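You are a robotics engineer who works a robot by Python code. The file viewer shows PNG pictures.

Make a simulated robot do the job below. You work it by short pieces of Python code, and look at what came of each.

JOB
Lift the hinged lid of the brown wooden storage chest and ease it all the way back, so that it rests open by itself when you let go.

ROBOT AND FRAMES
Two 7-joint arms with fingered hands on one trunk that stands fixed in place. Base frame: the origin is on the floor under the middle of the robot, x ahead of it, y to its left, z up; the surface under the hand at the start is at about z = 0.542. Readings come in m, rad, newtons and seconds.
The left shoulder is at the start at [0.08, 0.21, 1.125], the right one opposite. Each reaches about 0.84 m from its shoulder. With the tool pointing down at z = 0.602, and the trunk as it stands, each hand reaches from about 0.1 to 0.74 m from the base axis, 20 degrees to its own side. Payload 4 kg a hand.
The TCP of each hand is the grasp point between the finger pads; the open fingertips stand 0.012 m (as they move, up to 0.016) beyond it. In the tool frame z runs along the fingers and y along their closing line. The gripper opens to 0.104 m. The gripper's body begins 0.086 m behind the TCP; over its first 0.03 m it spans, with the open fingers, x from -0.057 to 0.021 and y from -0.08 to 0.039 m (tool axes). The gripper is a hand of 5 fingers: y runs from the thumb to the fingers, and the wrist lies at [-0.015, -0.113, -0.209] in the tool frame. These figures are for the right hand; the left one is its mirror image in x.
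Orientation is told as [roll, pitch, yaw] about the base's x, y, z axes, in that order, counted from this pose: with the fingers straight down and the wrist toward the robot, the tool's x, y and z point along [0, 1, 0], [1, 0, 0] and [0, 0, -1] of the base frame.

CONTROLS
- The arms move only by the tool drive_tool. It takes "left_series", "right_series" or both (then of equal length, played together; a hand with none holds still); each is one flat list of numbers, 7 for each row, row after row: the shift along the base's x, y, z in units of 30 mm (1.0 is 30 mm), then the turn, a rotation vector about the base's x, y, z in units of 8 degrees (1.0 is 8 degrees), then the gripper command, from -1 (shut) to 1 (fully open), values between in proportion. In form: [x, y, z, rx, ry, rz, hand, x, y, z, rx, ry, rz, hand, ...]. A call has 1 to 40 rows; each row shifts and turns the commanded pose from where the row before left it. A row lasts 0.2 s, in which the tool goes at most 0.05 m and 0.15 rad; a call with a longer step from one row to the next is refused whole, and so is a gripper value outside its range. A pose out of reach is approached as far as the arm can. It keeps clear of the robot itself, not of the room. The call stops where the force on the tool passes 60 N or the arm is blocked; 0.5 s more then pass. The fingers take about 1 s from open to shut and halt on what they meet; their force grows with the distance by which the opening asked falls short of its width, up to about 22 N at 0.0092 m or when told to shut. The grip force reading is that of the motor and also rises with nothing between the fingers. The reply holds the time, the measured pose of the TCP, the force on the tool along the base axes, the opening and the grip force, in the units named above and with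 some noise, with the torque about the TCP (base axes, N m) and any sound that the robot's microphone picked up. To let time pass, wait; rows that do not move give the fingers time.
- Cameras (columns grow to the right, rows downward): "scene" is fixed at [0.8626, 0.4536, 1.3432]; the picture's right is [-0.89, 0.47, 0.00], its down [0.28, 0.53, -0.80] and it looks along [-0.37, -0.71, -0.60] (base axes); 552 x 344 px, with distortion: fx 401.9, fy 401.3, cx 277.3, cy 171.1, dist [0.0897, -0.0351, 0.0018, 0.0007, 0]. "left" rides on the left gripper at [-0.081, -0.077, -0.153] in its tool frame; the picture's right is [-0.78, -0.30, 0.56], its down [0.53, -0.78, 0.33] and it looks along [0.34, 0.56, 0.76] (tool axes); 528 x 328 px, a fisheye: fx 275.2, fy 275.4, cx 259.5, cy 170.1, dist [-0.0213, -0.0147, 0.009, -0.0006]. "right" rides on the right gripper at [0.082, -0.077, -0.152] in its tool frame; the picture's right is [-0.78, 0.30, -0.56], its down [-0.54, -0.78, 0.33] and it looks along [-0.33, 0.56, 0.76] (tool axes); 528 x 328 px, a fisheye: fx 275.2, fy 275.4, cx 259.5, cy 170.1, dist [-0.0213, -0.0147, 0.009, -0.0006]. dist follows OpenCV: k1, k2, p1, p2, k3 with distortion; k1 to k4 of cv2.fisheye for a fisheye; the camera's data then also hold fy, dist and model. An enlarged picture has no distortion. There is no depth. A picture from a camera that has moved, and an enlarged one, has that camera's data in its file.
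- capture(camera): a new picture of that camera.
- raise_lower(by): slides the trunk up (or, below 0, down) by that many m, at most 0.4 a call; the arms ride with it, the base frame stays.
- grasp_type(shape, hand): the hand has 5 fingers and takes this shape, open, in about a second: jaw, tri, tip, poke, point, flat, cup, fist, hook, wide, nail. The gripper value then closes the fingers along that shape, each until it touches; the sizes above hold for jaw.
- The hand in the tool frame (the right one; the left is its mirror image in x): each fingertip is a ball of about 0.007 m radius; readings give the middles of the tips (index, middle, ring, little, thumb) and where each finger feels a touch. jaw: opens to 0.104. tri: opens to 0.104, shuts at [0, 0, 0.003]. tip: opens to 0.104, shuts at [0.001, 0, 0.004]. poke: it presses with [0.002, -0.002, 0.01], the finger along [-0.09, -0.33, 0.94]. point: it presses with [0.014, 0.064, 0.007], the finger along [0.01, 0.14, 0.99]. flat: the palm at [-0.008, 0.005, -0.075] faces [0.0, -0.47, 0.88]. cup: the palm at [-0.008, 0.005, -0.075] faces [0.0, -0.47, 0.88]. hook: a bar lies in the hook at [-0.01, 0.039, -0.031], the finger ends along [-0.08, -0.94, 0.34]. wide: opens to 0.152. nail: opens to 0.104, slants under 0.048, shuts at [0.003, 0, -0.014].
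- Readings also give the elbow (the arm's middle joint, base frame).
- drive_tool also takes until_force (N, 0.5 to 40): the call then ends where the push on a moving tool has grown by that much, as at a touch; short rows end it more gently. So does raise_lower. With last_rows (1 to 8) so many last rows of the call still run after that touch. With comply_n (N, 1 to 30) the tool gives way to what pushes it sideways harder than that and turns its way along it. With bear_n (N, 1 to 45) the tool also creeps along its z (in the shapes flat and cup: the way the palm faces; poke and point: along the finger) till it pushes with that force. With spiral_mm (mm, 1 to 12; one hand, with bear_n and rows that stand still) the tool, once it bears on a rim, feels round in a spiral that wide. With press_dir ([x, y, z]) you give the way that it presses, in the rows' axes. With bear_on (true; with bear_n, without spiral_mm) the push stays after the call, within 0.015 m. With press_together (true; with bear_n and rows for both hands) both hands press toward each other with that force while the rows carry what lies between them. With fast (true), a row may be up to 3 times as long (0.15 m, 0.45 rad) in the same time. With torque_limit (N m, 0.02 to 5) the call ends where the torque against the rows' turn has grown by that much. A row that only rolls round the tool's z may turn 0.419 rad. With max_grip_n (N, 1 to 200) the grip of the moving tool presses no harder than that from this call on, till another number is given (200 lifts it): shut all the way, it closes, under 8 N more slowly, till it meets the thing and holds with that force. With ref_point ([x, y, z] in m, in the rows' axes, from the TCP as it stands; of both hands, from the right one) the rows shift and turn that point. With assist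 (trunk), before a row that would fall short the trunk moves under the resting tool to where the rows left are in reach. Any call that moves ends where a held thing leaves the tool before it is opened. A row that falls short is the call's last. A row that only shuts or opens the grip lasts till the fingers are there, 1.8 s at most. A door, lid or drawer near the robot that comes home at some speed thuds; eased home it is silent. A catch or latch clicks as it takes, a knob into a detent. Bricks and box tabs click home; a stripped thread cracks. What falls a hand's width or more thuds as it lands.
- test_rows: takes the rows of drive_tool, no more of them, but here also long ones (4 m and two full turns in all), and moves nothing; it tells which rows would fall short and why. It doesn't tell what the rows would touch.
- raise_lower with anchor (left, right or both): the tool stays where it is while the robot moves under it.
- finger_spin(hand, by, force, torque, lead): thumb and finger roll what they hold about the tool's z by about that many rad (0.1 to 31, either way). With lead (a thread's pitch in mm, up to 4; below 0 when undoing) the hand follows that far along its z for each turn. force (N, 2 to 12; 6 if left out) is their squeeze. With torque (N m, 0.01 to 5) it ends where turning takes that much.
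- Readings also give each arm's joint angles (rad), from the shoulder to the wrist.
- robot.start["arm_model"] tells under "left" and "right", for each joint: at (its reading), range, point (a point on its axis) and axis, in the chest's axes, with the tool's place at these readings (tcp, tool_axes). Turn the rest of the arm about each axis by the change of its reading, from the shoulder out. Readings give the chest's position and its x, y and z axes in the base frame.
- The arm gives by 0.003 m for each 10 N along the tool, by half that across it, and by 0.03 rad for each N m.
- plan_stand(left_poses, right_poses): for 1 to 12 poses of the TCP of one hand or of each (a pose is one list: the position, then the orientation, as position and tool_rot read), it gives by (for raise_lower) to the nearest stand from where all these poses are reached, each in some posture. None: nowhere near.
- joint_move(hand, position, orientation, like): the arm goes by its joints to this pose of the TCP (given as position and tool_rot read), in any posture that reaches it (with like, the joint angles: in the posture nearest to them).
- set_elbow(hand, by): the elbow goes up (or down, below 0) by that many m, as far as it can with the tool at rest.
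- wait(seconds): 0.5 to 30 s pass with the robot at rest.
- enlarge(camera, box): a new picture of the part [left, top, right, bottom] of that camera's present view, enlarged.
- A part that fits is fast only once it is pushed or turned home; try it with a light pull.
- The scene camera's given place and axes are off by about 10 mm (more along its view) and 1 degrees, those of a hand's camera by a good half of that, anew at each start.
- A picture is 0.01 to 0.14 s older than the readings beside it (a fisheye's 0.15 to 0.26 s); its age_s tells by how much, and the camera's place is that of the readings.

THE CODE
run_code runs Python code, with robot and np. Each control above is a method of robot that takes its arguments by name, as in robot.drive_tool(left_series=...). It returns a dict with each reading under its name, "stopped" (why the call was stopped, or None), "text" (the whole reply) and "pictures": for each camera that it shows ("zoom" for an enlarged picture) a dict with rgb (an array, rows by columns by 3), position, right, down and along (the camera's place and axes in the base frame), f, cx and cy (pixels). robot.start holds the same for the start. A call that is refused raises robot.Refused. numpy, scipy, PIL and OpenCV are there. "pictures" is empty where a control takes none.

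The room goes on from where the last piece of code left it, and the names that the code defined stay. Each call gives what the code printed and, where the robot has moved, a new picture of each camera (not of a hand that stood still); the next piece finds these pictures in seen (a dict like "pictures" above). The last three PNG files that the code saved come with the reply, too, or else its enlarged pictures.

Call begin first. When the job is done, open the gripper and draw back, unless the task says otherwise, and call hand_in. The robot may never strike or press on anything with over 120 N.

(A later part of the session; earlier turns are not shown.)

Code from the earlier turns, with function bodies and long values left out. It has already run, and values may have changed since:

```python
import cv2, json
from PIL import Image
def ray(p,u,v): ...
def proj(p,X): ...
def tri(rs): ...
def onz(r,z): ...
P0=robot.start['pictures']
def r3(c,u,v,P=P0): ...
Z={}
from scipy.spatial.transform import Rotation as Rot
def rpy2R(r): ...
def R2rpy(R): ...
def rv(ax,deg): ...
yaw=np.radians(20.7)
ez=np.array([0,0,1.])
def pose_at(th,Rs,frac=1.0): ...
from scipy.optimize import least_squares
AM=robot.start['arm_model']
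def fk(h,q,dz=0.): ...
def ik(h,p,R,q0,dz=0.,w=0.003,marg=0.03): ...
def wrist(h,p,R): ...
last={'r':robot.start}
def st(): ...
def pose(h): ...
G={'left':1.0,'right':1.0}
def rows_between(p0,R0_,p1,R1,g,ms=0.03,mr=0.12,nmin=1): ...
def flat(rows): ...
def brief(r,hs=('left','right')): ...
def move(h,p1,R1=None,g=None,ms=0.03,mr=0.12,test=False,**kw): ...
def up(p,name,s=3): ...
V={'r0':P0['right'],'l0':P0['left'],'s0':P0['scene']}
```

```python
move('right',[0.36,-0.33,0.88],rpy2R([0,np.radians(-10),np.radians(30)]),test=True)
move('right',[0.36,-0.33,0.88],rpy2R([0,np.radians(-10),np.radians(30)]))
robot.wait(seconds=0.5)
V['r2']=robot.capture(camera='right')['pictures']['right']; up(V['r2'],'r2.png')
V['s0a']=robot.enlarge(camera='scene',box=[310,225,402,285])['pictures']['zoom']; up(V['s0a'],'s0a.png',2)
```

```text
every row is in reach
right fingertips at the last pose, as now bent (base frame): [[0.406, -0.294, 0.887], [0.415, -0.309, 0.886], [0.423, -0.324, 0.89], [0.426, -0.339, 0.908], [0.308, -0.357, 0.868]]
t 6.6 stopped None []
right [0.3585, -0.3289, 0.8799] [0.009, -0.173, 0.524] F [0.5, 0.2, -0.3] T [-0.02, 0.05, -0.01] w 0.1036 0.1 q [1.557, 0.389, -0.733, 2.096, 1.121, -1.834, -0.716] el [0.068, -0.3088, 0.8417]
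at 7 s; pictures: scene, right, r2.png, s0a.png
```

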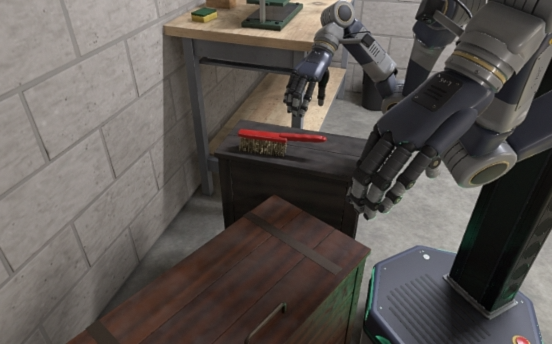

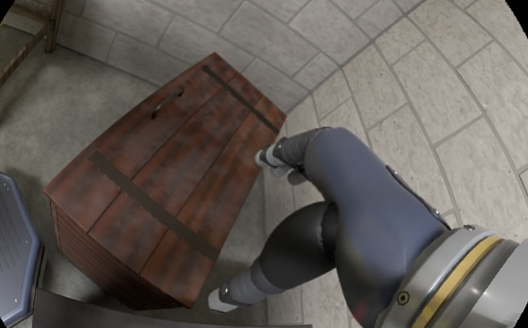

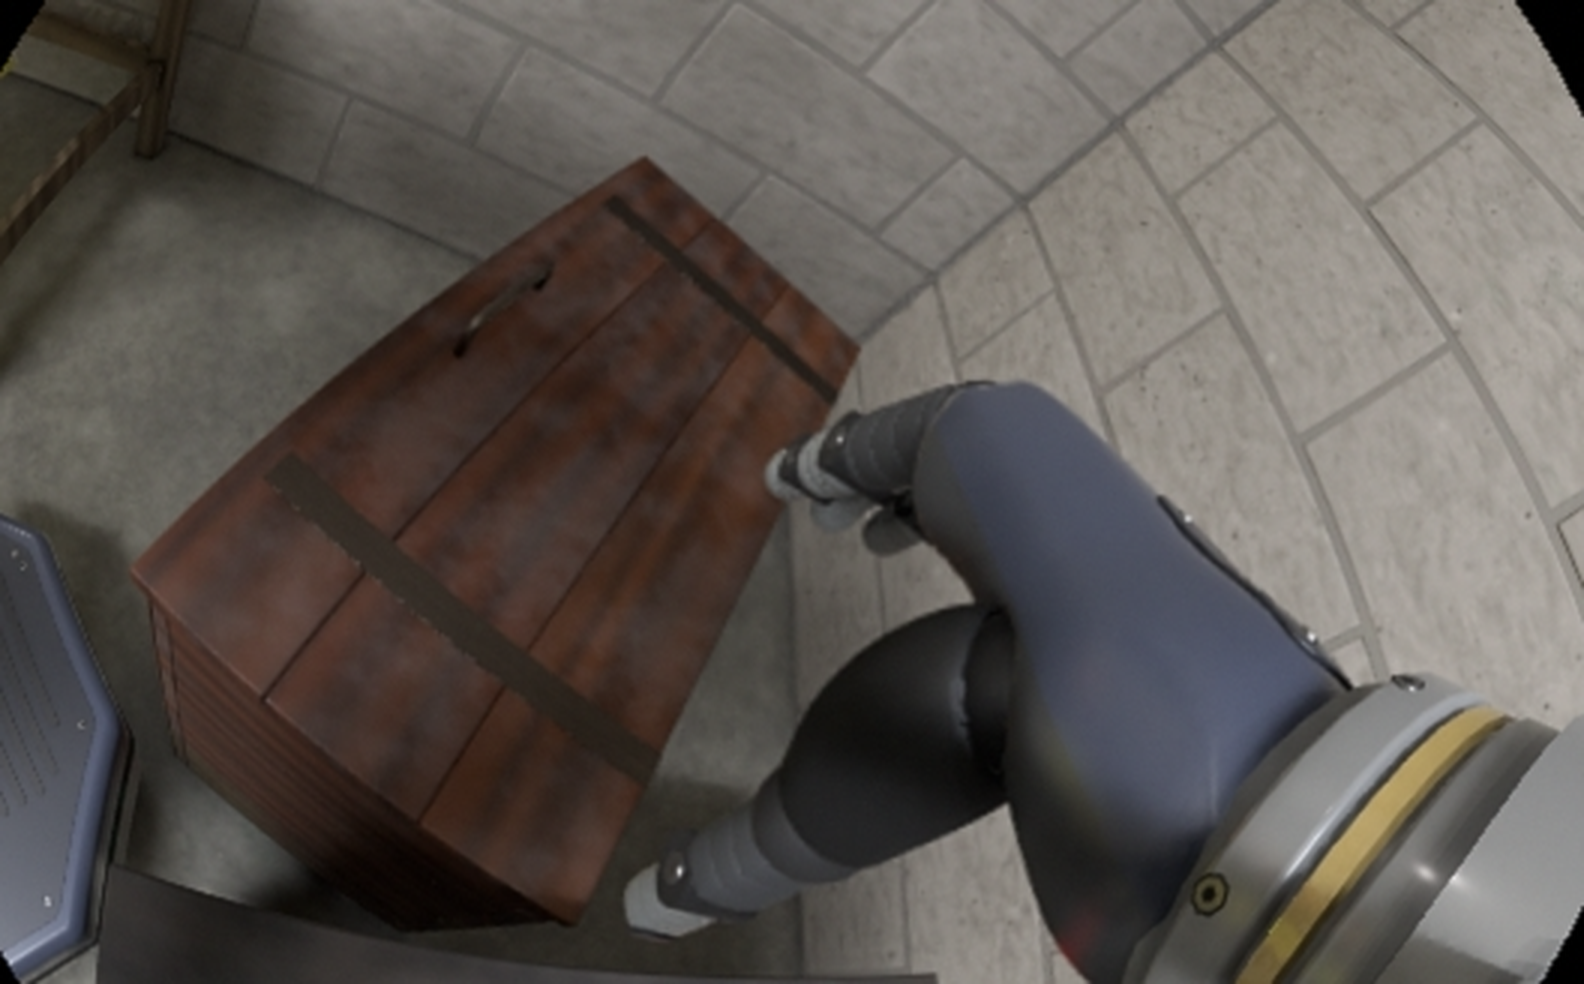

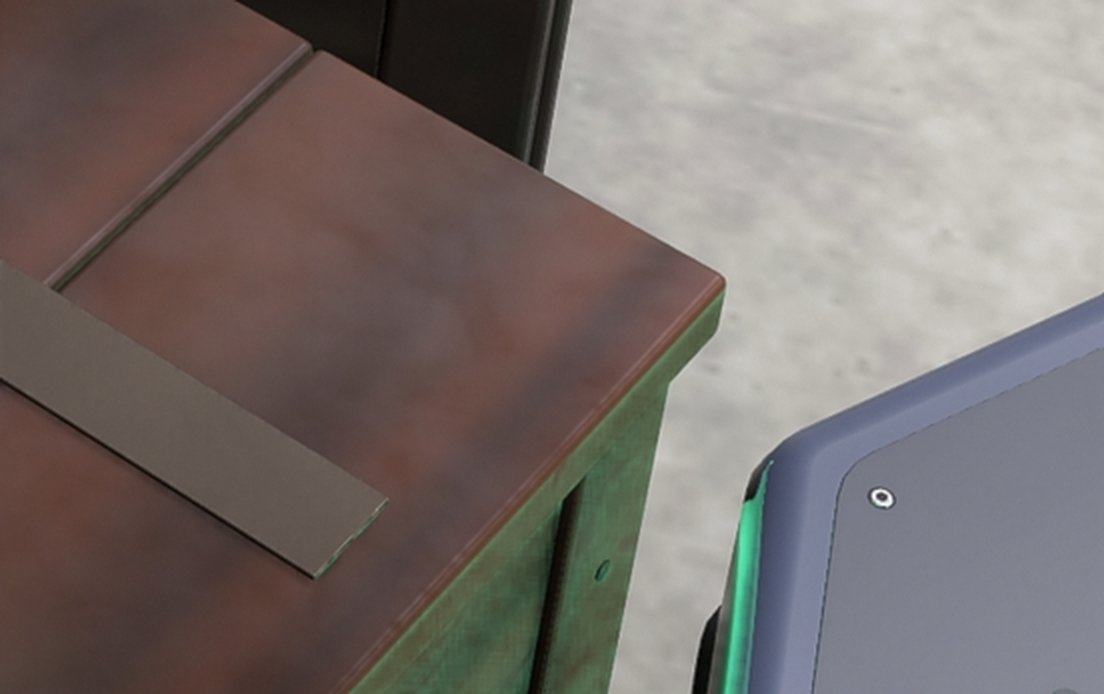

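```python
for k,box in [('r2a',[30,165,100,240]),('r2b',[150,260,220,320]),('r2c',[140,75,195,130])]:
    V[k]=robot.enlarge(camera='right',box=box)['pictures']['zoom']
```

```text
at 7 s; pictures: 039_zoom.png, 040_zoom.png, 041_zoom.png
```

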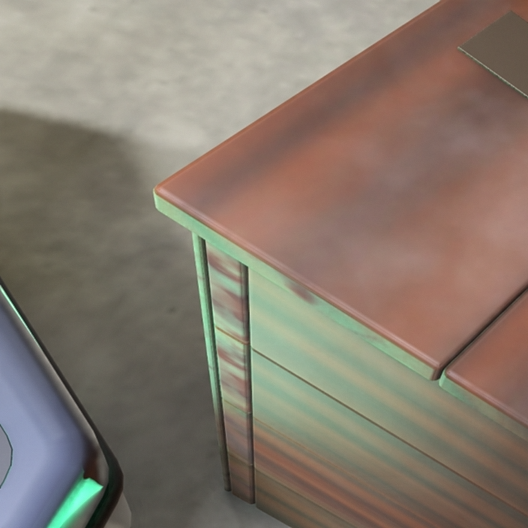

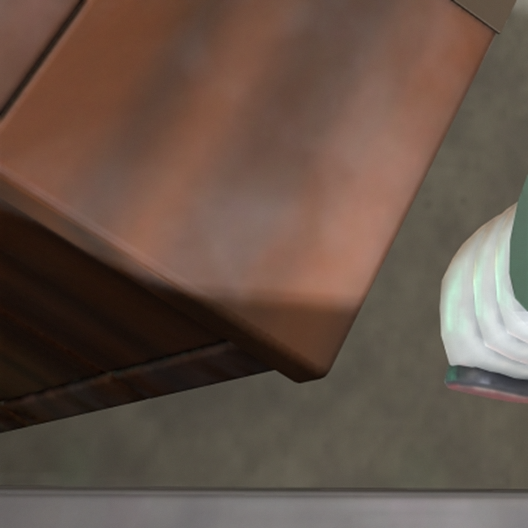

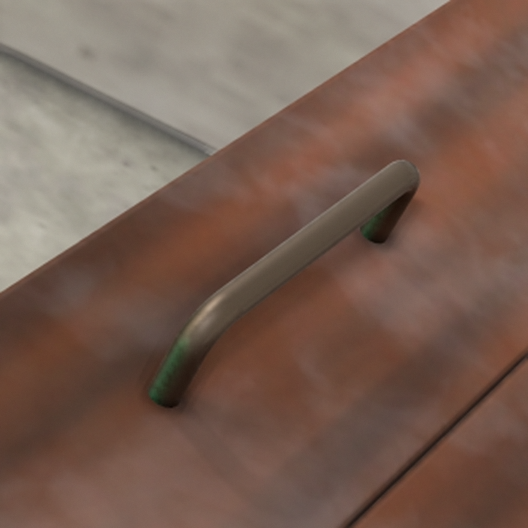

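```python
V['r0z']=Z['right'];V['l0z']=Z['left'];V['s0z']=Z['scene']
def c3(u,v,s=3): return ((u+.5)/s-.5,(v+.5)/s-.5)
obs=[('r0','FF',c3(289,156),1),('r0','FB',c3(580,249),1),('r0','NF',c3(100,918),1),('r0','NB',c3(515,975),1),
('l0','FF',c3(968,398),1),('l0','FB',c3(1151,153),1),('s0','NF',c3(1112,750),1),('s0','NB',c3(822,587),1),
('r1','FF',c3(769,121),1),('r1','FB',c3(905,350),1),('r1','NF',c3(163,205),1),('r1','NB',c3(281,596),1),
('r2','FF',c3(645,155),1),('r2','FB',c3(860,348),1),('r2','NF',c3(131,571),1),('r2','NB',c3(577,922),1),
('r1a','NB',(162,300),3),('r1c','NF',(138,152),3),('r2a','NF',(153,190),3),('r2a','NFb',(156,208),3),('r2b','NB',(326,377),4),('r2b','NBb',(298,383),4),
('s0a','NF',c3(726,279,2),3),('s0a','NFb',c3(718,330,2),3),
('r1b','hn',(133,326),4),('r1b','hf',(389,312),4),('r2c','hn',(165,396),4),('r2c','hf',(374,232),4),('s0z','hn',(314,188),3),('r0z','hn',(277,347),3),('r0z','hf',(327,209),3),('l0z','hf',(127,215),3),('l0z','hn',(296,311),3)]
lobs=[('r1b',(200,263)),('r1b',(380,259)),('r2c',(230,301)),('r2c',(380,191)),('s0z',(170,279)),('s0z',(285,169)),('r0z',(285,308)),('r0z',(315,220)),('l0z',(160,222)),('l0z',(270,283))]
def corr(p,e):
    C=np.array([p['right'],p['down'],p['along']]).T
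    C2=C@Rot.from_rotvec(e[:3]).as_matrix(); q=dict(p)
    q['right'],q['down'],q['along']=C2.T; q['position']=p['position']+C@e[3:]; return q
def model(x):
    O=x[:3]; y,L,W,t,hr,hl,hh=x[3:10]
    a=np.array([np.cos(y),np.sin(y),0]); n=np.array([-np.sin(y),np.cos(y),0])
    return dict(NB=O,NF=O+W*n,FB=O+L*a,FF=O+L*a+W*n,NBb=O-t*ez,NFb=O+W*n-t*ez,hn=O+(L/2-hl)*a+hr*n,hf=O+(L/2+hl)*a+hr*n,H=O+L/2*a+hr*n+hh*ez,a=a,n=n)
def E(x,k): i='rls'.index(k[0]); return x[10+6*i:16+6*i]
def res(x):
    M=model(x); out=[]
    for k,nm,uv,s in obs: out+=list((proj(corr(V[k],E(x,k)),M[nm])-uv)/s)
    for k,uv in lobs:
        p=corr(V[k],E(x,k)); A=proj(p,M['H']-0.04*M['a']);B=proj(p,M['H']+0.04*M['a']); d=(B-A)/np.linalg.norm(B-A); w=np.array(uv)-A
        out.append((d[0]*w[1]-d[1]*w[0])/2)
    for i,(sr,sp) in enumerate([(0.007,0.004),(0.007,0.004),(0.012,0.008)]):
        e=x[10+6*i:16+6*i]; out+=list(e[:3]/sr)+list(e[3:]/sp)
    return np.array(out)
x0=np.r_[0.42,-0.41,0.53,yaw,0.71,0.34,0.02,0.28,0.057,0.035,np.zeros(18)]
S=least_squares(res,x0); X=S.x; M=model(X)
cov=np.linalg.inv(S.jac.T@S.jac)
print(X[:10],np.sqrt(np.diag(cov))[:10]); print(X[10:].reshape(3,6)); print(np.degrees(X[3])); print(M); print(np.round(S.fun,1))
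```

```text
[ 0.4143 -0.4288  0.5304  0.3674  0.7285  0.3485  0.0178  0.298   0.0605
  0.0355] [0.0016 0.0018 0.0033 0.0038 0.0027 0.0014 0.0017 0.0012 0.0007 0.0013]
[[-0.0043  0.0117 -0.0007  0.0022  0.0005  0.0004]
 [ 0.0016  0.0008 -0.0018  0.001  -0.0022 -0.0008]
 [ 0.0174 -0.003  -0.0024 -0.0016  0.0001 -0.0027]]
21.052328686898957
{'NB': array([ 0.4143, -0.4288,  0.5304]), 'NF': array([ 0.2891, -0.1035,  0.5304]), 'FB': array([ 1.0942, -0.1671,  0.5304]), 'FF': array([0.969 , 0.1582, 0.5304]), 'NBb': array([ 0.4143, -0.4288,  0.5126]), 'NFb': array([ 0.2891, -0.1035,  0.5126]), 'hn': array([ 0.5907, -0.0416,  0.5304]), 'hf': array([0.7037, 0.0019, 0.5304]), 'H': array([ 0.6472, -0.0198,  0.5659]), 'a': array([0.9333, 0.3592, 0.    ]), 'n': array([-0.3592,  0.9333,  0.    ])}
[-0.5 -0.1  0.1 -0.3  0.4  0.4  0.5 -0.3 -0.7 -0.4  0.1  0.6  0.6 -0.6
  1.  -0.8  0.4  0.   1.5 -0.  -0.4  0.1  0.7  0.7  0.2  0.5  0.6  0.4
 -0.2 -0.3  0.   1.7  0.2 -1.5  0.1 -0.3  0.  -0.4  0.1 -0.1 -0.3 -0.2
  0.1 -0.4 -0.1 -0.1 -0.5  0.1 -0.6  0.4 -0.   0.5 -1.   0.1 -0.5  0.1
 -0.7  0.1  0.6  0.2  0.3  0.   0.2  0.6 -0.2  0.1 -0.1  0.4 -0.8  0.3
  0.6 -0.2  0.7 -0.1 -0.3 -0.5 -0.6  1.7 -0.1  0.6  0.1  0.1  0.2  0.1
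 -0.3  0.3 -0.6 -0.2  1.5 -0.2 -0.2 -0.2  0.  -0.3]
at 7 s; pictures: none, as the robot has not moved
```

```python
a=M['a'];n=M['n'];yaw=X[3];Hc=M['H'];hinge=M['NBb'].copy()
RB=rpy2R([0,0,yaw-np.pi/2])
def lidframe(th): Q=rv(a,th); return Q@n,Q@ez
def rgrip(th,sgn,phi,r=0.29,d=0.025,beta=0,hg=None):
    hg=hinge if hg is None else hg
    rr,m=lidframe(th); z=np.cos(np.radians(phi))*a-np.sin(np.radians(phi))*rr; y=sgn*m; x=np.cross(y,z)
    R=np.array([x,y,z]).T@rv([1,0,0],beta)
    return hg+r*rr+d*a+0.009*m,R
rng=np.random.default_rng(0)
rg=np.array(AM['right']['range'])
import time; t0=time.time()
dz=-0.10
SOL={}
for sgn,phi in [(-1,0),(-1,25),(1,0),(1,25)]:
    seen_=[]
    for s in range(8):
        q=rng.uniform(rg[:,0],rg[:,1])*0.8
        q,e=ik('right',*rgrip(28,sgn,phi),q,dz,w=0.0005,marg=0.1)
        if e>2e-3: continue
        qs=[q];ok=True
        for th in range(40,116,15):
            q,e=ik('right',*rgrip(th,sgn,phi),q,dz,w=0.001,marg=0.05); qs.append(q)
            if e>3e-3: ok=False;break
        print(sgn,phi,ok,th,np.round(qs[0],2),np.round(fk('right',qs[0],dz)[2][3],2),'->',np.round(qs[-1],2),np.round(fk('right',qs[-1],dz)[2][3],2))
        SOL.setdefault((sgn,phi),[]).append((ok,qs))
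print(time.time()-t0)
```

```text
-1 0 False 70 [ 0.14 -0.63  0.31  2.01  1.21 -1.11  2.25] [-0.11 -0.18  0.79] -> [ 1.82  0.43 -1.03  1.54  1.81 -1.79  2.95] [ 0.04 -0.32  0.75]
-1 0 False 115 [ 0.4  -0.59  0.19  2.01 -2.01  1.25 -0.95] [-0.09 -0.14  0.79] -> [ 1.22  1.1  -1.59  0.16 -0.02  1.96 -0.05] [ 0.15 -0.47  0.89]
-1 0 False 115 [-0.25 -0.72  0.45  2.01 -1.82  0.86 -0.79] [-0.13 -0.25  0.81] -> [-1.82 -1.09  1.57  0.32 -0.08  1.88 -0.04] [ 0.13 -0.47  0.89]
-1 0 False 115 [-0.86 -0.97  0.52  2.01  1.56 -0.35  2.46] [-0.1  -0.4   0.87] -> [-1.82 -1.04  1.8   0.31  2.81 -1.9   2.95] [ 0.12 -0.46  0.87]
-1 0 False 115 [ 0.11 -0.63  0.32  2.01 -1.93  1.1  -0.88] [-0.11 -0.18  0.79] -> [ 1.22  1.1  -1.59  0.16 -0.02  1.96 -0.05] [ 0.15 -0.47  0.89]
-1 0 False 115 [-0.7  -0.9   0.52  2.01 -1.66  0.5  -0.7 ] [-0.11 -0.36  0.85] -> [-1.82 -1.09  1.57  0.32 -0.08  1.88 -0.04] [ 0.13 -0.47  0.89]
-1 0 False 115 [ 0.3  -0.6   0.24  2.01 -1.98  1.2  -0.93] [-0.1  -0.15  0.79] -> [ 1.22  1.1  -1.59  0.16 -0.02  1.96 -0.05] [ 0.15 -0.47  0.89]
-1 25 False 115 [-0.48 -0.78  0.21  2.2   0.19 -0.62 -2.57] [-0.12 -0.31  0.83] -> [-1.82 -1.1   2.11  0.45  2.31 -1.87 -2.82] [ 0.13 -0.47  0.88]
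-1 25 False 40 [-1.31 -1.    0.4   2.2   2.76  0.69  1.69] [ 0.   -0.46  0.88] -> [-1.22 -1.1   0.48  2.27  2.81  0.53  1.81] [-0.02 -0.47  0.91]
-1 25 False 40 [-1.31 -1.    0.4   2.2   2.76  0.69  1.69] [ 0.   -0.46  0.88] -> [-1.22 -1.1   0.48  2.27  2.81  0.53  1.81] [-0.02 -0.47  0.91]
-1 25 False 115 [-0.12 -0.75  0.08  2.2  -2.76  0.7   0.17] [-0.14 -0.23  0.82] -> [ 1.17  1.27 -1.87  0.15 -0.02  1.96  0.16] [ 0.18 -0.48  0.94]
-1 25 False 55 [ 1.09 -0.88 -0.34  2.2   0.56 -1.13  2.33] [-0.04  0.    0.85] -> [ 1.82 -0.27 -0.83  2.19  0.81 -1.96  2.95] [ 0.09 -0.12  0.74]
1 0 True 115 [-0.88 -0.51  0.2   1.16  0.62  1.55  0.26] [-0.03 -0.33  0.77] -> [-1.16 -0.91  1.41  1.5   1.89 -0.16  0.92] [-0.03 -0.42  0.84]
1 0 True 115 [ 0.68 -0.47 -0.1   1.16 -0.54  1.52  0.94] [-0.04 -0.12  0.77] -> [-1.2  -1.06  1.28  1.5   0.06  0.06  2.9 ] [-0.03 -0.45  0.88]
1 0 True 115 [-0.43 -0.48  0.13  1.16  0.28  1.45  0.45] [-0.06 -0.27  0.77] -> [-1.14 -0.78  1.54  1.5   1.64 -0.29  1.03] [-0.03 -0.39  0.81]
1 0 True 115 [-0.52 -0.48  0.15  1.16  0.35  1.47  0.41] [-0.06 -0.29  0.77] -> [-1.15 -0.8   1.52  1.5   1.67 -0.27  1.02] [-0.03 -0.4   0.82]
1 25 True 115 [-0.59 -0.52 -0.12  1.36 -2.27 -1.47  2.9 ] [-0.06 -0.3   0.77] -> [-1.29 -1.09  1.58  1.5   1.4  -0.6   1.33] [-0.01 -0.46  0.89]
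1 25 False 100 [-0.46 -0.52 -0.15  1.36  0.78  1.42 -0.19] [-0.07 -0.29  0.78] -> [-1.07 -1.1   1.15  1.85  2.81  0.26 -0.31] [-0.07 -0.44  0.9 ]
1 25 True 115 [ 1.2  -0.78 -0.23  1.36 -0.74  1.4   0.76] [-0.01 -0.    0.83] -> [-1.3  -0.99  1.68  1.5   1.32 -0.69  1.29] [-0.01 -0.45  0.86]
1 25 True 115 [-0.88 -0.5  -0.04  1.36 -2.1  -1.58  2.82] [-0.02 -0.34  0.77] -> [-1.29 -1.09  1.58  1.5   1.4  -0.6   1.33] [-0.01 -0.46  0.89]
1 25 True 115 [-0.65 -0.51 -0.1   1.36 -2.23 -1.49  2.88] [-0.05 -0.31  0.77] -> [-1.29 -1.09  1.58  1.5   1.4  -0.6   1.33] [-0.01 -0.46  0.89]
11.940490007400513
at 7 s; pictures: none, as the robot has not moved
```

```python
def cr(k,u,v,s=3): return ray(corr(V[k],E(X,k)),*c3(u,v,s))
cc,e=tri([cr('r1',532,833),cr('r2',935,977),cr('s0',645,462)]); print('cab corner',cc,e)
print('cab near corner',onz(cr('r2',112,862),cc[2]),'far',onz(cr('s0',720,362),cc[2]))
print('brush',tri([cr('r1',5,490),cr('s0',975,416)]),tri([cr('r1',405,848),cr('s0',720,396)]))
def P6(p,R): return [float(v) for v in p]+[float(v) for v in R2rpy(R)]
for phi,r_,d in [(30,0.30,0.03),(45,0.315,0.05),(60,0.322,0.08),(75,0.322,0.12)]:
    ps=[P6(*rgrip(th,1,phi,r_,d)) for th in [30,45,60,75,90,105,115]]
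    print(phi,robot.plan_stand(right_poses=ps)['text'])
    for dz in [-0.05,-0.12]:
        q=np.array([-0.6,0.3,0.5,1.6,0.8,1.0,0.3]); 
        for th in [30,70,110]:
            q,e=ik('right',*rgrip(th,1,phi,r_,d),q,dz,w=0.001,marg=0.1); PP=fk('right',q,dz)[2]
            print('  ',dz,th,round(e,4),np.round(q,2),np.round(PP[3],2),np.round(PP[5],2))
def lgrip(th,fwd,tilt,depth=0.012,sa=-0.015,hg=None):
    hg=hinge if hg is None else hg
    R=rv(a,tilt)@rv(n,-fwd)@RB; p=Hc+sa*a+depth*R[:,2]
    return hg+rv(a,th)@(p-hg), rv(a,th)@R
for fwd,tilt in [(10,-15),(15,-20),(20,-25)]:
    for top in [30,35,40]:
        ps=[P6(*lgrip(th,fwd,tilt)) for th in np.linspace(0,top,4)]
        print(fwd,tilt,top,robot.plan_stand(left_poses=ps)['text'])
```

```text
cab corner [ 0.5421 -0.6012  0.6253] [0.0017, 0.0017, 0.0012]
cab near corner [ 0.2021 -0.259   0.6253] far [ 0.3843 -0.7676  0.6253]
brush (array([ 0.2507, -0.4143,  0.7006]), [0.0018, 0.0018]) (array([ 0.4546, -0.5938,  0.6867]), [0.0005, 0.0005])
30 by: -0.1
   -0.05 30 0.0 [-0.49 -0.42 -0.21  1.22  0.93  1.52 -0.25] [-0.04 -0.28  0.81] [ 0.13 -0.12  0.62]
   -0.05 70 0.0 [-0.79 -0.86  0.53  2.12  1.98  0.74 -0.45] [-0.09 -0.37  0.89] [ 0.18 -0.27  0.84]
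   -0.05 110 0.0 [-1.28 -1.05  1.5   1.55  1.19 -0.55  1.39] [-0.01 -0.45  0.93] [ 0.28 -0.52  0.92]
   -0.12 30 0.0 [-0.45 -0.56 -0.22  1.55  0.89  1.38 -0.4 ] [-0.08 -0.29  0.76] [ 0.13 -0.12  0.62]
   -0.12 70 0.0 [-0.92 -0.97  0.69  2.33  2.29  0.87 -0.65] [-0.08 -0.41  0.85] [ 0.18 -0.27  0.84]
   -0.12 110 0.0833 [-1.16 -1.05  1.27  1.62  2.76  0.04 -0.17] [-0.04 -0.44  0.86] [ 0.25 -0.49  0.8 ]
45 by: -0.1
   -0.05 30 0.0 [-0.68 -0.26 -0.28  1.26  1.28  1.71 -0.65] [ 0.01 -0.28  0.79] [ 0.15 -0.05  0.65]
   -0.05 70 0.0 [-0.77 -0.58  0.6   2.24  2.42  0.99 -1.24] [-0.06 -0.33  0.83] [ 0.22 -0.23  0.9 ]
   -0.05 110 0.1284 [-1.77 -0.25  2.13  1.78  2.76  0.99 -1.49] [ 0.08 -0.28  0.78] [ 0.34 -0.35  0.9 ]
   -0.12 30 0.0 [-0.62 -0.36 -0.31  1.57  1.22  1.61 -0.85] [-0.02 -0.29  0.73] [ 0.15 -0.05  0.65]
   -0.12 70 0.0 [-0.42 -0.3   0.49  2.41  2.65  1.07 -1.78] [-0.02 -0.24  0.72] [ 0.22 -0.23  0.9 ]
   -0.12 110 0.0058 [ 0.18  1.12  1.17  1.54  2.76  1.66 -2.9 ] [ 0.35 -0.24  0.87] [ 0.34 -0.52  0.98]
60 by: -0.1
   -0.05 30 0.0 [-1.02 -0.03 -0.02  1.18  1.51  1.88 -0.92] [ 0.06 -0.24  0.78] [0.21 0.01 0.67]
   -0.05 70 0.0 [-0.63 -0.11  0.51  2.18  2.39  1.29 -1.8 ] [ 0.03 -0.23  0.78] [ 0.28 -0.19  0.94]
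   -0.05 110 0.0 [ 0.21  0.97  0.94  1.34  2.76  1.56 -2.81] [ 0.32 -0.25  0.9 ] [ 0.4  -0.51  1.01]
   -0.12 30 0.0 [-0.96 -0.09 -0.08  1.47  1.43  1.85 -1.16] [ 0.05 -0.25  0.71] [0.21 0.01 0.67]
   -0.12 70 0.0 [-0.42  0.14  0.35  2.28  2.4   1.47 -2.11] [ 0.1  -0.2   0.71] [ 0.28 -0.19  0.94]
   -0.12 110 0.0 [ 0.29  1.07  0.78  1.36  2.76  1.73 -2.75] [ 0.33 -0.27  0.85] [ 0.4  -0.51  1.01]
75 by: -0.1
   -0.05 30 0.0 [-1.27  0.26  0.5   0.94  1.41  1.86 -1.06] [ 0.09 -0.15  0.78] [0.28 0.06 0.68]
   -0.05 70 0.0 [-0.81  0.3   0.71  1.93  2.13  1.44 -2.1 ] [ 0.12 -0.15  0.78] [ 0.36 -0.15  0.97]
   -0.05 110 0.0 [ 0.2   1.11  0.85  1.07  2.49  1.53 -2.75] [ 0.34 -0.25  0.93] [ 0.49 -0.48  1.04]
   -0.12 30 0.0 [-1.21  0.2   0.35  1.23  1.41  1.88 -1.32] [ 0.09 -0.17  0.71] [0.28 0.06 0.68]
   -0.12 70 0.0 [-0.67  0.5   0.56  2.    2.07  1.56 -2.32] [ 0.17 -0.12  0.73] [ 0.36 -0.15  0.97]
   -0.12 110 0.0 [ 0.21  1.25  0.8   1.07  2.43  1.66 -2.76] [ 0.36 -0.26  0.9 ] [ 0.49 -0.48  1.04]
10 -15 30 by: None
10 -15 35 by: None
10 -15 40 by: None
15 -20 30 by: -0.2
15 -20 35 by: None
15 -20 40 by: None
20 -25 30 by: -0.3
20 -25 35 by: -0.2
20 -25 40 by: None
at 7 s; pictures: scene
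```

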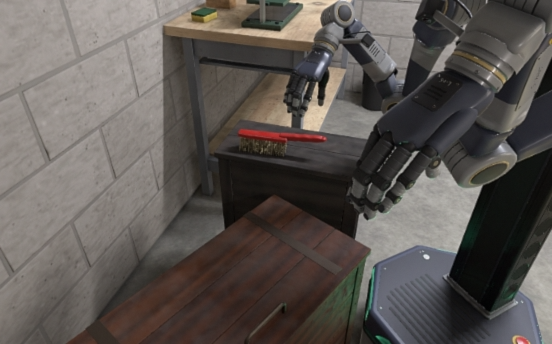

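```python
ql0=np.array(robot.start['left_joint angles'])
for dz in [-0.08,-0.14,-0.2]:
  for fwd,tilt in [(15,-20),(25,-20),(25,-30),(32,-25)]:
    q=ql0.copy(); out=[]
    for th in [0,10,20,25,30,35,40,45,50]:
        q,e=ik('left',*lgrip(th,fwd,tilt),q,dz,w=0.0007,marg=0.04)
        if e>0.002: break
        out.append((th,q.copy()))
    if out: print(dz,fwd,tilt,'max',out[-1][0],np.round(out[0][1],2),np.round(out[-1][1],2),np.round(fk('left',out[-1][1],dz)[2][3],2))
    else: print(dz,fwd,tilt,'none',e,np.round(q,2))
```

```text
-0.08 15 -20 max 30 [-0.41  0.78  0.86  0.48  0.59 -0.83 -1.98] [-0.53  1.18  0.52  0.39 -0.23 -1.05 -1.04] [0.31 0.06 0.92]
-0.08 25 -20 max 35 [-0.52  0.66  0.79  0.63  0.77 -0.69 -2.07] [-0.61  1.21  0.47  0.39 -0.4  -1.01 -0.98] [0.3  0.05 0.92]
-0.08 25 -30 max 40 [-0.48  0.67  0.95  0.52  0.99 -0.79 -2.38] [-0.63  1.23  0.57  0.4  -0.42 -0.97 -1.01] [0.3  0.04 0.93]
-0.08 32 -25 max 40 [-0.61  0.64  1.    0.64  0.97 -0.67 -2.41] [-0.7   1.24  0.71  0.41 -0.69 -0.93 -1.01] [0.28 0.02 0.93]
-0.14 15 -20 max 35 [-0.47  0.71  0.68  0.77  0.6  -0.95 -1.69] [-0.5   1.43  0.3   0.15 -0.18 -1.14 -0.89] [0.34 0.06 0.92]
-0.14 25 -20 max 40 [-0.52  0.59  0.57  0.9   0.7  -0.77 -1.72] [-0.56  1.49  0.21  0.07 -0.3  -1.08 -0.85] [0.33 0.05 0.94]
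-0.14 25 -30 max 40 [-0.56  0.6   0.79  0.84  0.93 -0.82 -2.02] [-0.62  1.28  0.42  0.48 -0.31 -1.12 -0.98] [0.31 0.04 0.88]
-0.14 32 -25 max 40 [-0.59  0.52  0.64  0.93  0.91 -0.65 -1.96] [-0.65  1.26  0.37  0.5  -0.41 -1.11 -0.97] [0.3  0.03 0.88]
-0.2 15 -20 max 35 [-0.47  0.71  0.58  0.97  0.56 -1.06 -1.49] [-0.49  1.52  0.22  0.18 -0.11 -1.25 -0.88] [0.34 0.06 0.89]
-0.2 25 -20 max 40 [-0.5   0.59  0.47  1.09  0.6  -0.88 -1.5 ] [-0.56  1.59  0.12  0.07 -0.2  -1.18 -0.85] [0.33 0.05 0.91]
-0.2 25 -30 max 40 [-0.55  0.56  0.64  1.05  0.84 -0.87 -1.73] [-0.58  1.37  0.27  0.49 -0.2  -1.24 -0.94] [0.32 0.05 0.85]
-0.2 32 -25 max 40 [-0.51  0.49  0.43  1.13  0.76 -0.71 -1.62] [-0.6   1.35  0.15  0.51 -0.23 -1.23 -0.93] [0.32 0.04 0.84]
at 7 s; pictures: none, as the robot has not moved
```

```python
dz=-0.10
for phi,r_,d in [(40,0.31,0.04),(55,0.322,0.07)]:
    q=np.array([-0.68,-0.26,-0.28,1.3,-1.86,-1.7,2.4])
    for th in [35,45,55,65,75,85,95,105,115]:
        q,e=ik('right',*rgrip(th,1,phi,r_,d),q,dz,w=0.001,marg=0.1); PP=fk('right',q,dz)[2]
        print(phi,th,round(e,4),np.round(q,2),np.round(PP[3],2),np.round(PP[5],2))
p,R=rgrip(70,1,50,0.32,0.06); print(p,R2rpy(R))
move('right',p+[0,0,0.1],R,test=True)
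```

```text
40 35 0.0 [-0.73 -0.47 -0.17  1.66 -1.89 -1.53  2.43] [-0.03 -0.32  0.77] [ 0.14 -0.09  0.68]
40 45 0.0 [-0.72 -0.58 -0.07  1.95 -1.72 -1.35  2.37] [-0.05 -0.33  0.79] [ 0.16 -0.12  0.74]
40 55 0.0 [-0.69 -0.65  0.11  2.18 -1.44 -1.14  2.26] [-0.07 -0.33  0.8 ] [ 0.17 -0.16  0.81]
40 65 0.0 [-0.71 -0.67  0.44  2.33 -0.95 -0.98  2.04] [-0.08 -0.33  0.8 ] [ 0.19 -0.22  0.86]
40 75 0.0 [-0.94 -0.71  0.98  2.35 -0.31 -0.98  1.85] [-0.05 -0.37  0.81] [ 0.22 -0.28  0.9 ]
40 85 0.0 [-1.16 -0.91  1.39  2.23  0.22 -0.98  1.83] [-0.03 -0.42  0.84] [ 0.24 -0.34  0.93]
40 95 0.0 [-1.26 -1.05  1.59  2.01  0.64 -0.93  1.72] [-0.02 -0.45  0.88] [ 0.27 -0.41  0.95]
40 105 0.0 [-1.37 -1.05  1.77  1.74  0.97 -0.97  1.48] [ 0.01 -0.46  0.87] [ 0.3  -0.49  0.96]
40 115 0.0 [-1.52 -1.05  1.94  1.41  1.18 -1.06  1.27] [ 0.05 -0.47  0.87] [ 0.32 -0.56  0.95]
55 35 0.0 [-0.65 -0.22 -0.29  1.61 -1.74 -1.69  2.07] [ 0.02 -0.27  0.74] [ 0.19 -0.02  0.71]
55 45 0.0 [-0.6  -0.29 -0.2   1.92 -1.59 -1.52  1.93] [-0.   -0.27  0.74] [ 0.21 -0.06  0.78]
55 55 0.0 [-0.52 -0.3  -0.06  2.16 -1.32 -1.36  1.72] [-0.01 -0.26  0.74] [ 0.23 -0.11  0.85]
55 65 0.0 [-0.37 -0.18  0.13  2.3  -0.9  -1.28  1.4 ] [ 0.01 -0.23  0.73] [ 0.25 -0.17  0.91]
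55 75 0.0 [-0.16  0.08  0.32  2.3  -0.45 -1.36  1.01] [ 0.08 -0.2   0.73] [ 0.27 -0.24  0.95]
55 85 0.0 [ 0.05  0.37  0.43  2.15 -0.2  -1.55  0.76] [ 0.17 -0.21  0.74] [ 0.3  -0.31  0.99]
55 95 0.0 [ 0.23  0.6   0.5   1.91 -0.09 -1.67  0.63] [ 0.23 -0.24  0.77] [ 0.33 -0.39  1.  ]
55 105 0.0 [ 0.38  0.79  0.53  1.6  -0.06 -1.72  0.57] [ 0.27 -0.27  0.8 ] [ 0.36 -0.47  1.01]
55 115 0.0 [ 0.52  0.96  0.55  1.23 -0.06 -1.69  0.55] [ 0.29 -0.32  0.84] [ 0.4  -0.55  1.  ]
[ 0.434  -0.313   0.8164] [ 0.6981 -0.3491 -1.2034]
every row is in reach
right fingertips at the last pose, as now bent (base frame): [[0.46, -0.361, 0.937], [0.45, -0.37, 0.927], [0.436, -0.378, 0.919], [0.413, -0.383, 0.923], [0.416, -0.261, 0.895]]
at 7 s; pictures: scene
```

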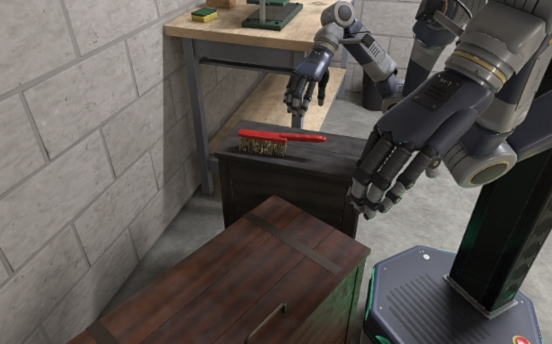

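```python
PHI,RR,DD=52,0.322,0.07
p,R=rgrip(70,1,PHI,RR,DD)
move('right',p+[0,0,0.1],R)
def arc_rows(h,poses,g):
    p0,Rc=pose(h); rows=[]
    for p,R in poses:
        rows+=rows_between(p0,Rc,p,R,g,0.045,0.14); p0,Rc=np.array(p),R
    return rows
def offs(ps,o): return [(p+np.array(o),R) for p,R in ps]
for ths in [range(75,116,5),range(65,29,-5)]:
    rows=arc_rows('right',offs([rgrip(t,1,PHI,RR,DD) for t in ths],[0,0,0.1]),1.0)
    print(robot.test_rows(right_series=flat(rows))['text'])
```

```text
t 10.5 stopped None []
right [0.4419, -0.3074, 0.9177] [0.657, -0.34, -1.2] F [0.0, 0.3, 0.6] T [-0.04, 0.04, -0.03] w 0.1036 0.1 q [1.593, -0.681, -1.25, 2.34, -0.564, -0.822, 0.536] el [0.067, -0.0167, 0.8947]
every row is in reach
right fingertips at the last pose, as now bent (base frame): [[0.557, -0.587, 0.878], [0.544, -0.588, 0.867], [0.528, -0.591, 0.86], [0.506, -0.6, 0.866], [0.514, -0.489, 0.924]]
every row is in reach
right fingertips at the last pose, as now bent (base frame): [[0.398, -0.172, 0.832], [0.389, -0.187, 0.828], [0.377, -0.198, 0.824], [0.353, -0.201, 0.825], [0.373, -0.123, 0.729]]
at 10 s; pictures: scene, right
```

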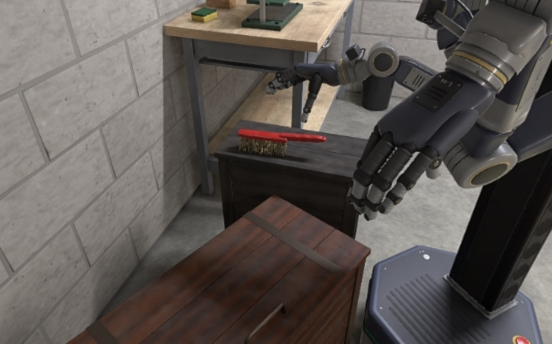

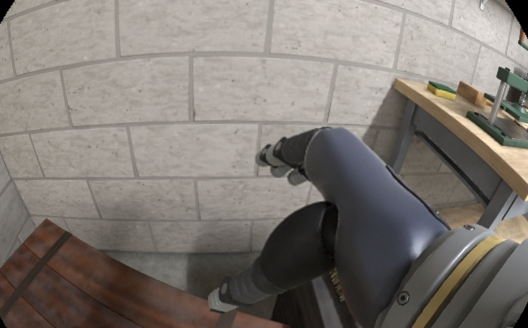

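```python
r=robot.wait(seconds=0.5); last['r']=r; print(r['text'])
p,R=rgrip(70,1,PHI,RR,DD); p=p+[0,0,0.1]
q,e=ik('right',p,R,np.array([-0.3,-0.2,0.2,2.3,-0.7,-1.3,1.2]),0,w=0.001,marg=0.1); print(q,e,fk('right',q)[2][3])
qc=np.array(r['right_joint angles'])
for s in np.linspace(0,1,7):
    T,RT,PP=fk('right',qc+(q-qc)*s); print(np.round(T,3),np.round(PP[3],3),np.round(PP[5],3))
```

```text
time_s: 11.0
left_position: [0.564, 0.1809, 1.0519]
left_tool_rot: [0.0, 0.001, 0.0]
left_wrist_force: [-0.1, 0.2, 0.5]
left_mean force: [-0.21, 0.38, 0.07]
left_ft_torque: [-0.04, -0.01, 0.0]
left_gripper_width: 0.1036
left_gripper_force: 0.0
left_shape: jaw
left_fingertips: [[-0.0053, 0.0582, 0.0022], [0.0105, 0.0592, 0.0043], [0.0279, 0.0602, -0.0003], [0.0442, 0.0569, -0.0186], [-0.0004, -0.0591, 0.0021]]
left_joint angles: [-0.325, 1.19, 0.377, 1.581, -0.428, -2.016, -0.271]
left_elbow: [0.3353, 0.1143, 0.9945]
right_position: [0.4419, -0.3071, 0.9176]
right_tool_rot: [0.657, -0.34, -1.198]
right_wrist_force: [-0.2, 0.9, -0.2]
right_mean force: [0.06, -0.05, 0.31]
right_ft_torque: [0.04, -0.03, 0.0]
right_gripper_width: 0.1036
right_gripper_force: 0.0
right_shape: jaw
right_fingertips: [[0.0064, 0.0582, 0.0026], [-0.0112, 0.0592, 0.0031], [-0.0283, 0.0588, 0.0002], [-0.0428, 0.0566, -0.0193], [-0.0004, -0.0589, 0.0018]]
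right_joint angles: [1.592, -0.679, -1.248, 2.34, -0.562, -0.822, 0.534]
right_elbow: [0.067, -0.0167, 0.8947]
trunk travel left (down, up): [-0.5, 0.34]
chest position: [0.0023, 0.0002, 1.1238]
chest axes: [[1.0, 0.0, -0.0023], [0.0, 1.0, -0.0001], [0.0023, 0.0001, 1.0]]
[-0.2599 -0.1176  0.2452  2.3276 -0.6299 -1.2202  1.2432] 1.209586316400374e-06 [ 0.0264 -0.2195  0.83  ]
[ 0.441 -0.308  0.92 ] [ 0.065 -0.016  0.896] [ 0.252 -0.21   1.03 ]
[ 0.415 -0.291  0.873] [ 0.014 -0.047  0.882] [ 0.238 -0.204  1.007]
[ 0.397 -0.295  0.849] [-0.018 -0.09   0.868] [ 0.229 -0.207  0.994]
[ 0.393 -0.307  0.848] [-0.03  -0.136  0.856] [ 0.227 -0.214  0.991]
[ 0.403 -0.318  0.863] [-0.023 -0.177  0.845] [ 0.233 -0.218  0.997]
[ 0.422 -0.319  0.889] [-0.002 -0.206  0.836] [ 0.243 -0.217  1.01 ]
[ 0.443 -0.309  0.918] [ 0.026 -0.22   0.83 ] [ 0.254 -0.21   1.026]
at 11 s; pictures: scene
```

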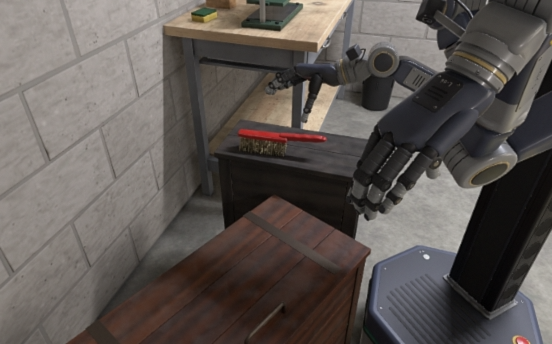

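```python
r=robot.joint_move(hand='right',position=[float(v) for v in p],orientation=[float(v) for v in R2rpy(R)],like=[float(v) for v in q]); last['r']=r; brief(r,['right'])
for ths in [[65,60,55],[50,45],[40,35]]:
    rows=arc_rows('right',offs([rgrip(t,1,PHI,RR,DD) for t in ths],[0,0,0.1]),1.0)
    r=robot.drive_tool(right_series=flat(rows)); last['r']=r; brief(r,['right'])
    if r['stopped']: break
print(rgrip(35,1,PHI,RR,DD)[0])
```

```text
Traceback (most recent call last):
  File "code18", line 2, in <module>
    r=robot.joint_move(hand='right',position=[float(v) for v in p],orientation=[float(v) for v in R2rpy(R)],like=[float(v) for v in q]); last['r']=r; brief(r,['right'])
Refused: it found no way there; nothing moved
at 11 s; pictures: scene
```

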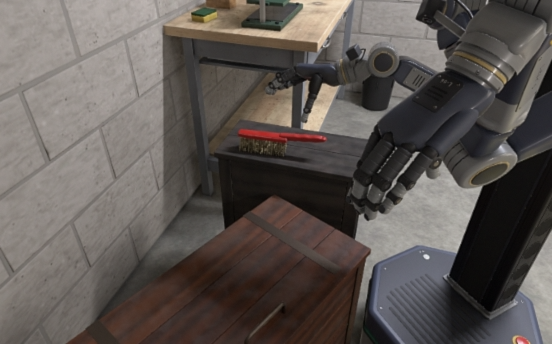

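```python
r=robot.set_elbow(hand='right',by=-0.07); last['r']=r; brief(r,['right'])
```

```text
t 12.6 stopped None []
right [0.442, -0.308, 0.9167] [0.658, -0.34, -1.199] F [-0.6, -1.0, 0.2] T [-0.01, -0.02, -0.01] w 0.1036 0.1 q [0.923, -0.182, -0.852, 2.339, -0.635, -1.131, 1.082] el [0.0278, -0.1655, 0.8331]
at 13 s; pictures: scene
```

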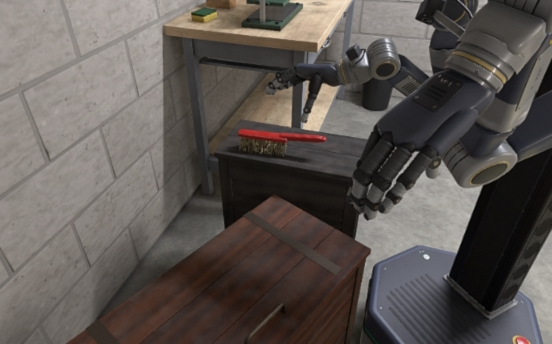

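```python
rows=arc_rows('right',offs([rgrip(t,1,PHI,RR,DD) for t in range(65,34,-5)],[0,0,0.1]),1.0)
print(robot.test_rows(right_series=flat(rows))['text'])
for ths in [[65,60,55],[50,45],[40,35]]:
    rows=arc_rows('right',offs([rgrip(t,1,PHI,RR,DD) for t in ths],[0,0,0.1]),1.0)
    r=robot.drive_tool(right_series=flat(rows)); last['r']=r; brief(r,['right'])
    if r['stopped']: break
print(rgrip(35,1,PHI,RR,DD)[0])
rows=arc_rows('right',offs([rgrip(t,1,PHI,RR,DD) for t in range(40,116,5)],[0,0,0.1]),1.0)
print(robot.test_rows(right_series=flat(rows))['text'])
```

```text
every row is in reach
right fingertips at the last pose, as now bent (base frame): [[0.405, -0.191, 0.854], [0.396, -0.204, 0.848], [0.384, -0.216, 0.844], [0.36, -0.219, 0.846], [0.377, -0.133, 0.756]]
t 14.2 stopped None []
right [0.4162, -0.2397, 0.8821] [0.662, -0.611, -1.202] F [-0.1, -0.4, -0.1] T [0.03, -0.01, -0.02] w 0.1036 0.0 q [0.492, -0.539, -0.738, 2.173, -1.539, -0.857, 1.716] el [-0.0734, -0.144, 0.8764]
t 15.2 stopped None []
right [0.4015, -0.1975, 0.8478] [0.664, -0.791, -1.208] F [-0.2, 0.4, -0.5] T [0.04, 0.05, -0.03] w 0.1036 0.0 q [0.342, -0.552, -0.749, 1.927, -1.96, -1.044, 2.086] el [-0.0831, -0.166, 0.8774]
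t 16.7 stopped None []
right [0.3856, -0.1624, 0.8032] [0.671, -0.962, -1.205] F [0.1, 0.3, -0.2] T [-0.03, 0.01, 0.0] w 0.1036 0.0 q [0.298, -0.489, -0.796, 1.618, -2.169, -1.283, 2.288] el [-0.0688, -0.1773, 0.8661]
[ 0.3867 -0.1623  0.7047]
every row is in reach
right fingertips at the last pose, as now bent (base frame): [[0.557, -0.584, 0.878], [0.543, -0.585, 0.867], [0.527, -0.588, 0.861], [0.506, -0.597, 0.867], [0.513, -0.486, 0.925]]
at 17 s; pictures: scene, right
```

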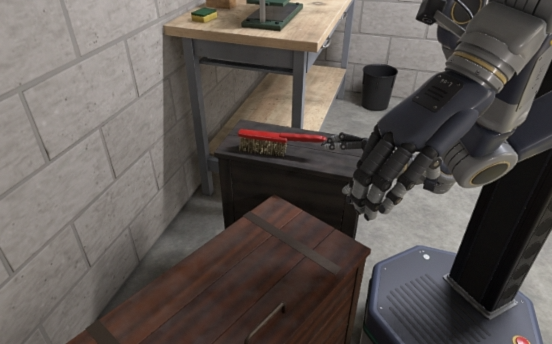

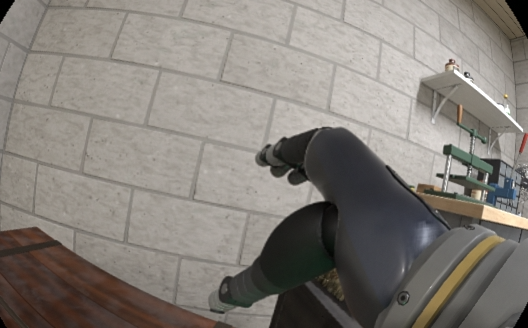

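```python
p,R=rgrip(35,1,PHI,RR,DD); p=p+[0,0,0.1]
move('right',p-0.07*R[:,2],R,test=True)
for ths in [[40,45,50,55],[60,65,70],[75,80],[85,90],[95,100],[105,110]]:
    rows=arc_rows('right',offs([rgrip(t,1,PHI,RR,DD) for t in ths],[0,0,0.1]),1.0)
    r=robot.drive_tool(right_series=flat(rows)); last['r']=r; brief(r,['right'])
    if r['stopped']: break
```

```text
every row is in reach
right fingertips at the last pose, as now bent (base frame): [[0.348, -0.162, 0.885], [0.34, -0.176, 0.88], [0.327, -0.187, 0.875], [0.303, -0.19, 0.877], [0.32, -0.104, 0.788]]
t 18.1 stopped None []
right [0.4178, -0.2378, 0.8807] [0.655, -0.612, -1.2] F [0.8, 0.0, 0.3] T [0.02, -0.02, 0.0] w 0.1037 0.1 q [0.485, -0.529, -0.744, 2.168, -1.539, -0.871, 1.712] el [-0.0735, -0.1433, 0.8733]
t 19.2 stopped None []
right [0.4414, -0.3089, 0.92] [0.665, -0.347, -1.2] F [0.2, -0.2, -0.8] T [0.0, 0.01, -0.01] w 0.1037 0.1 q [0.724, -0.148, -0.668, 2.342, -0.63, -1.148, 1.119] el [0.028, -0.1803, 0.8308]
t 20.9 stopped None []
right [0.4622, -0.3568, 0.9328] [0.66, -0.176, -1.209] F [-0.4, -0.3, -0.3] T [0.0, -0.01, 0.01] w 0.1037 0.0 q [0.833, 0.202, -0.545, 2.265, -0.201, -1.454, 1.056] el [0.1008, -0.2475, 0.8255]
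t 21.9 stopped None []
right [0.4831, -0.414, 0.9345] [0.669, 0.004, -1.201] F [-0.5, 0.5, -0.4] T [0.0, -0.01, -0.01] w 0.1037 0.0 q [0.908, 0.445, -0.382, 2.058, 0.14, -1.571, 1.019] el [0.1451, -0.3006, 0.8473]
t 22.8 stopped None []
right [0.504, -0.4633, 0.9273] [0.659, 0.179, -1.203] F [-0.2, -0.6, 0.3] T [0.01, -0.01, -0.02] w 0.1037 0.0 q [0.953, 0.632, -0.305, 1.789, 0.333, -1.623, 1.002] el [0.1686, -0.3425, 0.872]
t 23.7 stopped None []
right [0.5225, -0.516, 0.9109] [0.66, 0.349, -1.206] F [-0.4, -0.1, -0.3] T [0.0, 0.02, 0.0] w 0.1037 0.0 q [0.962, 0.789, -0.225, 1.459, 0.452, -1.616, 0.946] el [0.1897, -0.3746, 0.9015]
at 24 s; pictures: scene, right
```

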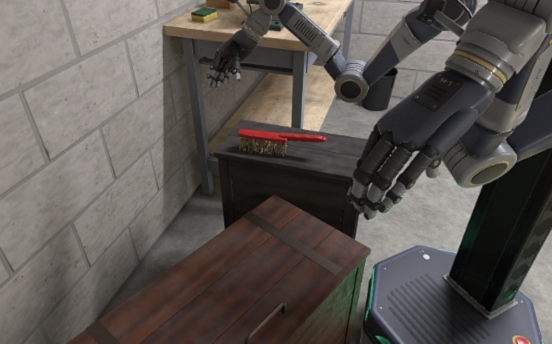

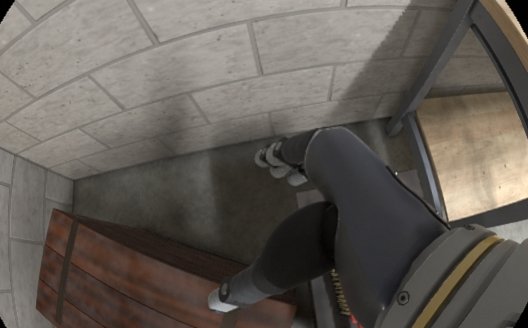

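```python
rows=arc_rows('right',offs([rgrip(t,1,PHI,RR,DD) for t in range(105,69,-5)],[0,0,0.1]),1.0)
r=robot.drive_tool(right_series=flat(rows)); last['r']=r; brief(r,['right'])
FWD,TILT=25,-22
pL,RL=lgrip(0,FWD,TILT); print(pL,R2rpy(RL),RL)
pre=pL-0.10*RL[:,2]+[0,0,0.03]
move('left',pre+[0,0,0.1],RL,test=True)
```

```text
t 25.9 stopped None []
right [0.4432, -0.3073, 0.9187] [0.664, -0.354, -1.202] F [-0.1, -0.5, 0.9] T [0.01, -0.01, -0.01] w 0.1037 0.0 q [0.7, -0.157, -0.66, 2.339, -0.649, -1.14, 1.131] el [0.0268, -0.1787, 0.8302]
[ 0.6394 -0.0272  0.5558] [ 0.4363 -0.384  -1.2034] [[ 0.7889  0.3331  0.5164]
 [ 0.4733 -0.8653 -0.165 ]
 [ 0.3918  0.3746 -0.8403]]
every row is in reach
left fingertips at the last pose, as now bent (base frame): [[0.603, -0.063, 0.788], [0.617, -0.056, 0.794], [0.629, -0.048, 0.805], [0.63, -0.035, 0.825], [0.568, 0.041, 0.747]]
at 26 s; pictures: scene, right
```

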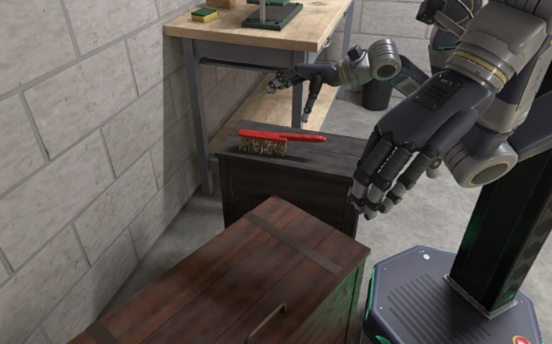

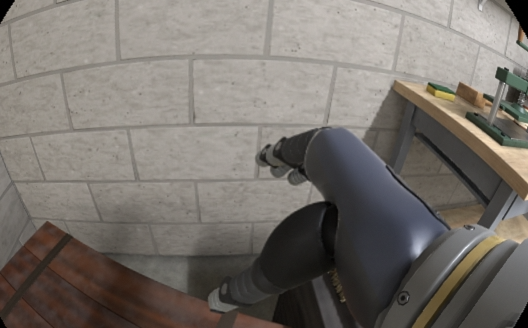

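```python
move('left',pre+[0,0,0.1],RL,g=-0.1)
r=robot.raise_lower(by=-0.10); last['r']=r; brief(r); print(r['chest position'],r['left_fingertips'])
robot.wait(seconds=0.5)
V['l1']=robot.capture(camera='left')['pictures']['left']
def overlay(p,k,pts,name,s=3):
    im=np.array(Image.fromarray(p['rgb']).resize((p['rgb'].shape[1]*s,p['rgb'].shape[0]*s),Image.LANCZOS)).copy()
    pc=corr(p,E(X,k))
    for P in pts:
        u=(proj(pc,P)+.5)*s-.5
        cv2.circle(im,(int(round(u[0])),int(round(u[1]))),4,(0,255,0),1)
    Image.fromarray(im).save(name)
def tips(h):
    p,R=pose(h); return [p+R@np.array(t) for t in st()[h+'_fingertips']]
hp=[M['hn'],M['hf'],M['H'],M['H']+0.045*a,M['H']-0.045*a,M['FF'],M['FB']]
overlay(V['l1'],'l',hp+tips('left'),'l1.png')
```

```text
t 29.1 stopped None []
left [0.5884, -0.0104, 0.7707] [0.435, -0.384, -1.206] F [-0.3, -0.3, -0.3] T [0.04, -0.03, 0.0] w 0.0468 0.1 q [-0.49, 0.387, 0.387, 1.382, 0.67, -0.939, -1.381] el [0.1612, 0.1551, 0.842]
t 30.9 stopped None []
left [0.5859, -0.0104, 0.6726] [0.435, -0.384, -1.208] F [-0.8, -0.6, 0.2] T [0.01, -0.02, 0.01] w 0.0468 0.1 q [-0.504, 0.389, 0.408, 1.388, 0.665, -0.946, -1.384] el [0.1633, 0.1544, 0.7393]
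right [0.4419, -0.3075, 0.8188] [0.666, -0.352, -1.198] F [-0.5, 0.7, 0.4] T [0.01, -0.02, 0.03] w 0.1037 0.2 q [0.742, -0.162, -0.696, 2.339, -0.648, -1.134, 1.122] el [0.0236, -0.1772, 0.7321]
[0.0016, -0.0002, 1.0259] [[-0.0053, 0.0304, 0.0037], [0.0108, 0.03, 0.0035], [0.0267, 0.0315, 0.0001], [0.0415, 0.0339, -0.0116], [0.0002, -0.0303, 0.0036]]
at 31 s; pictures: scene, right, left, l1.png
```

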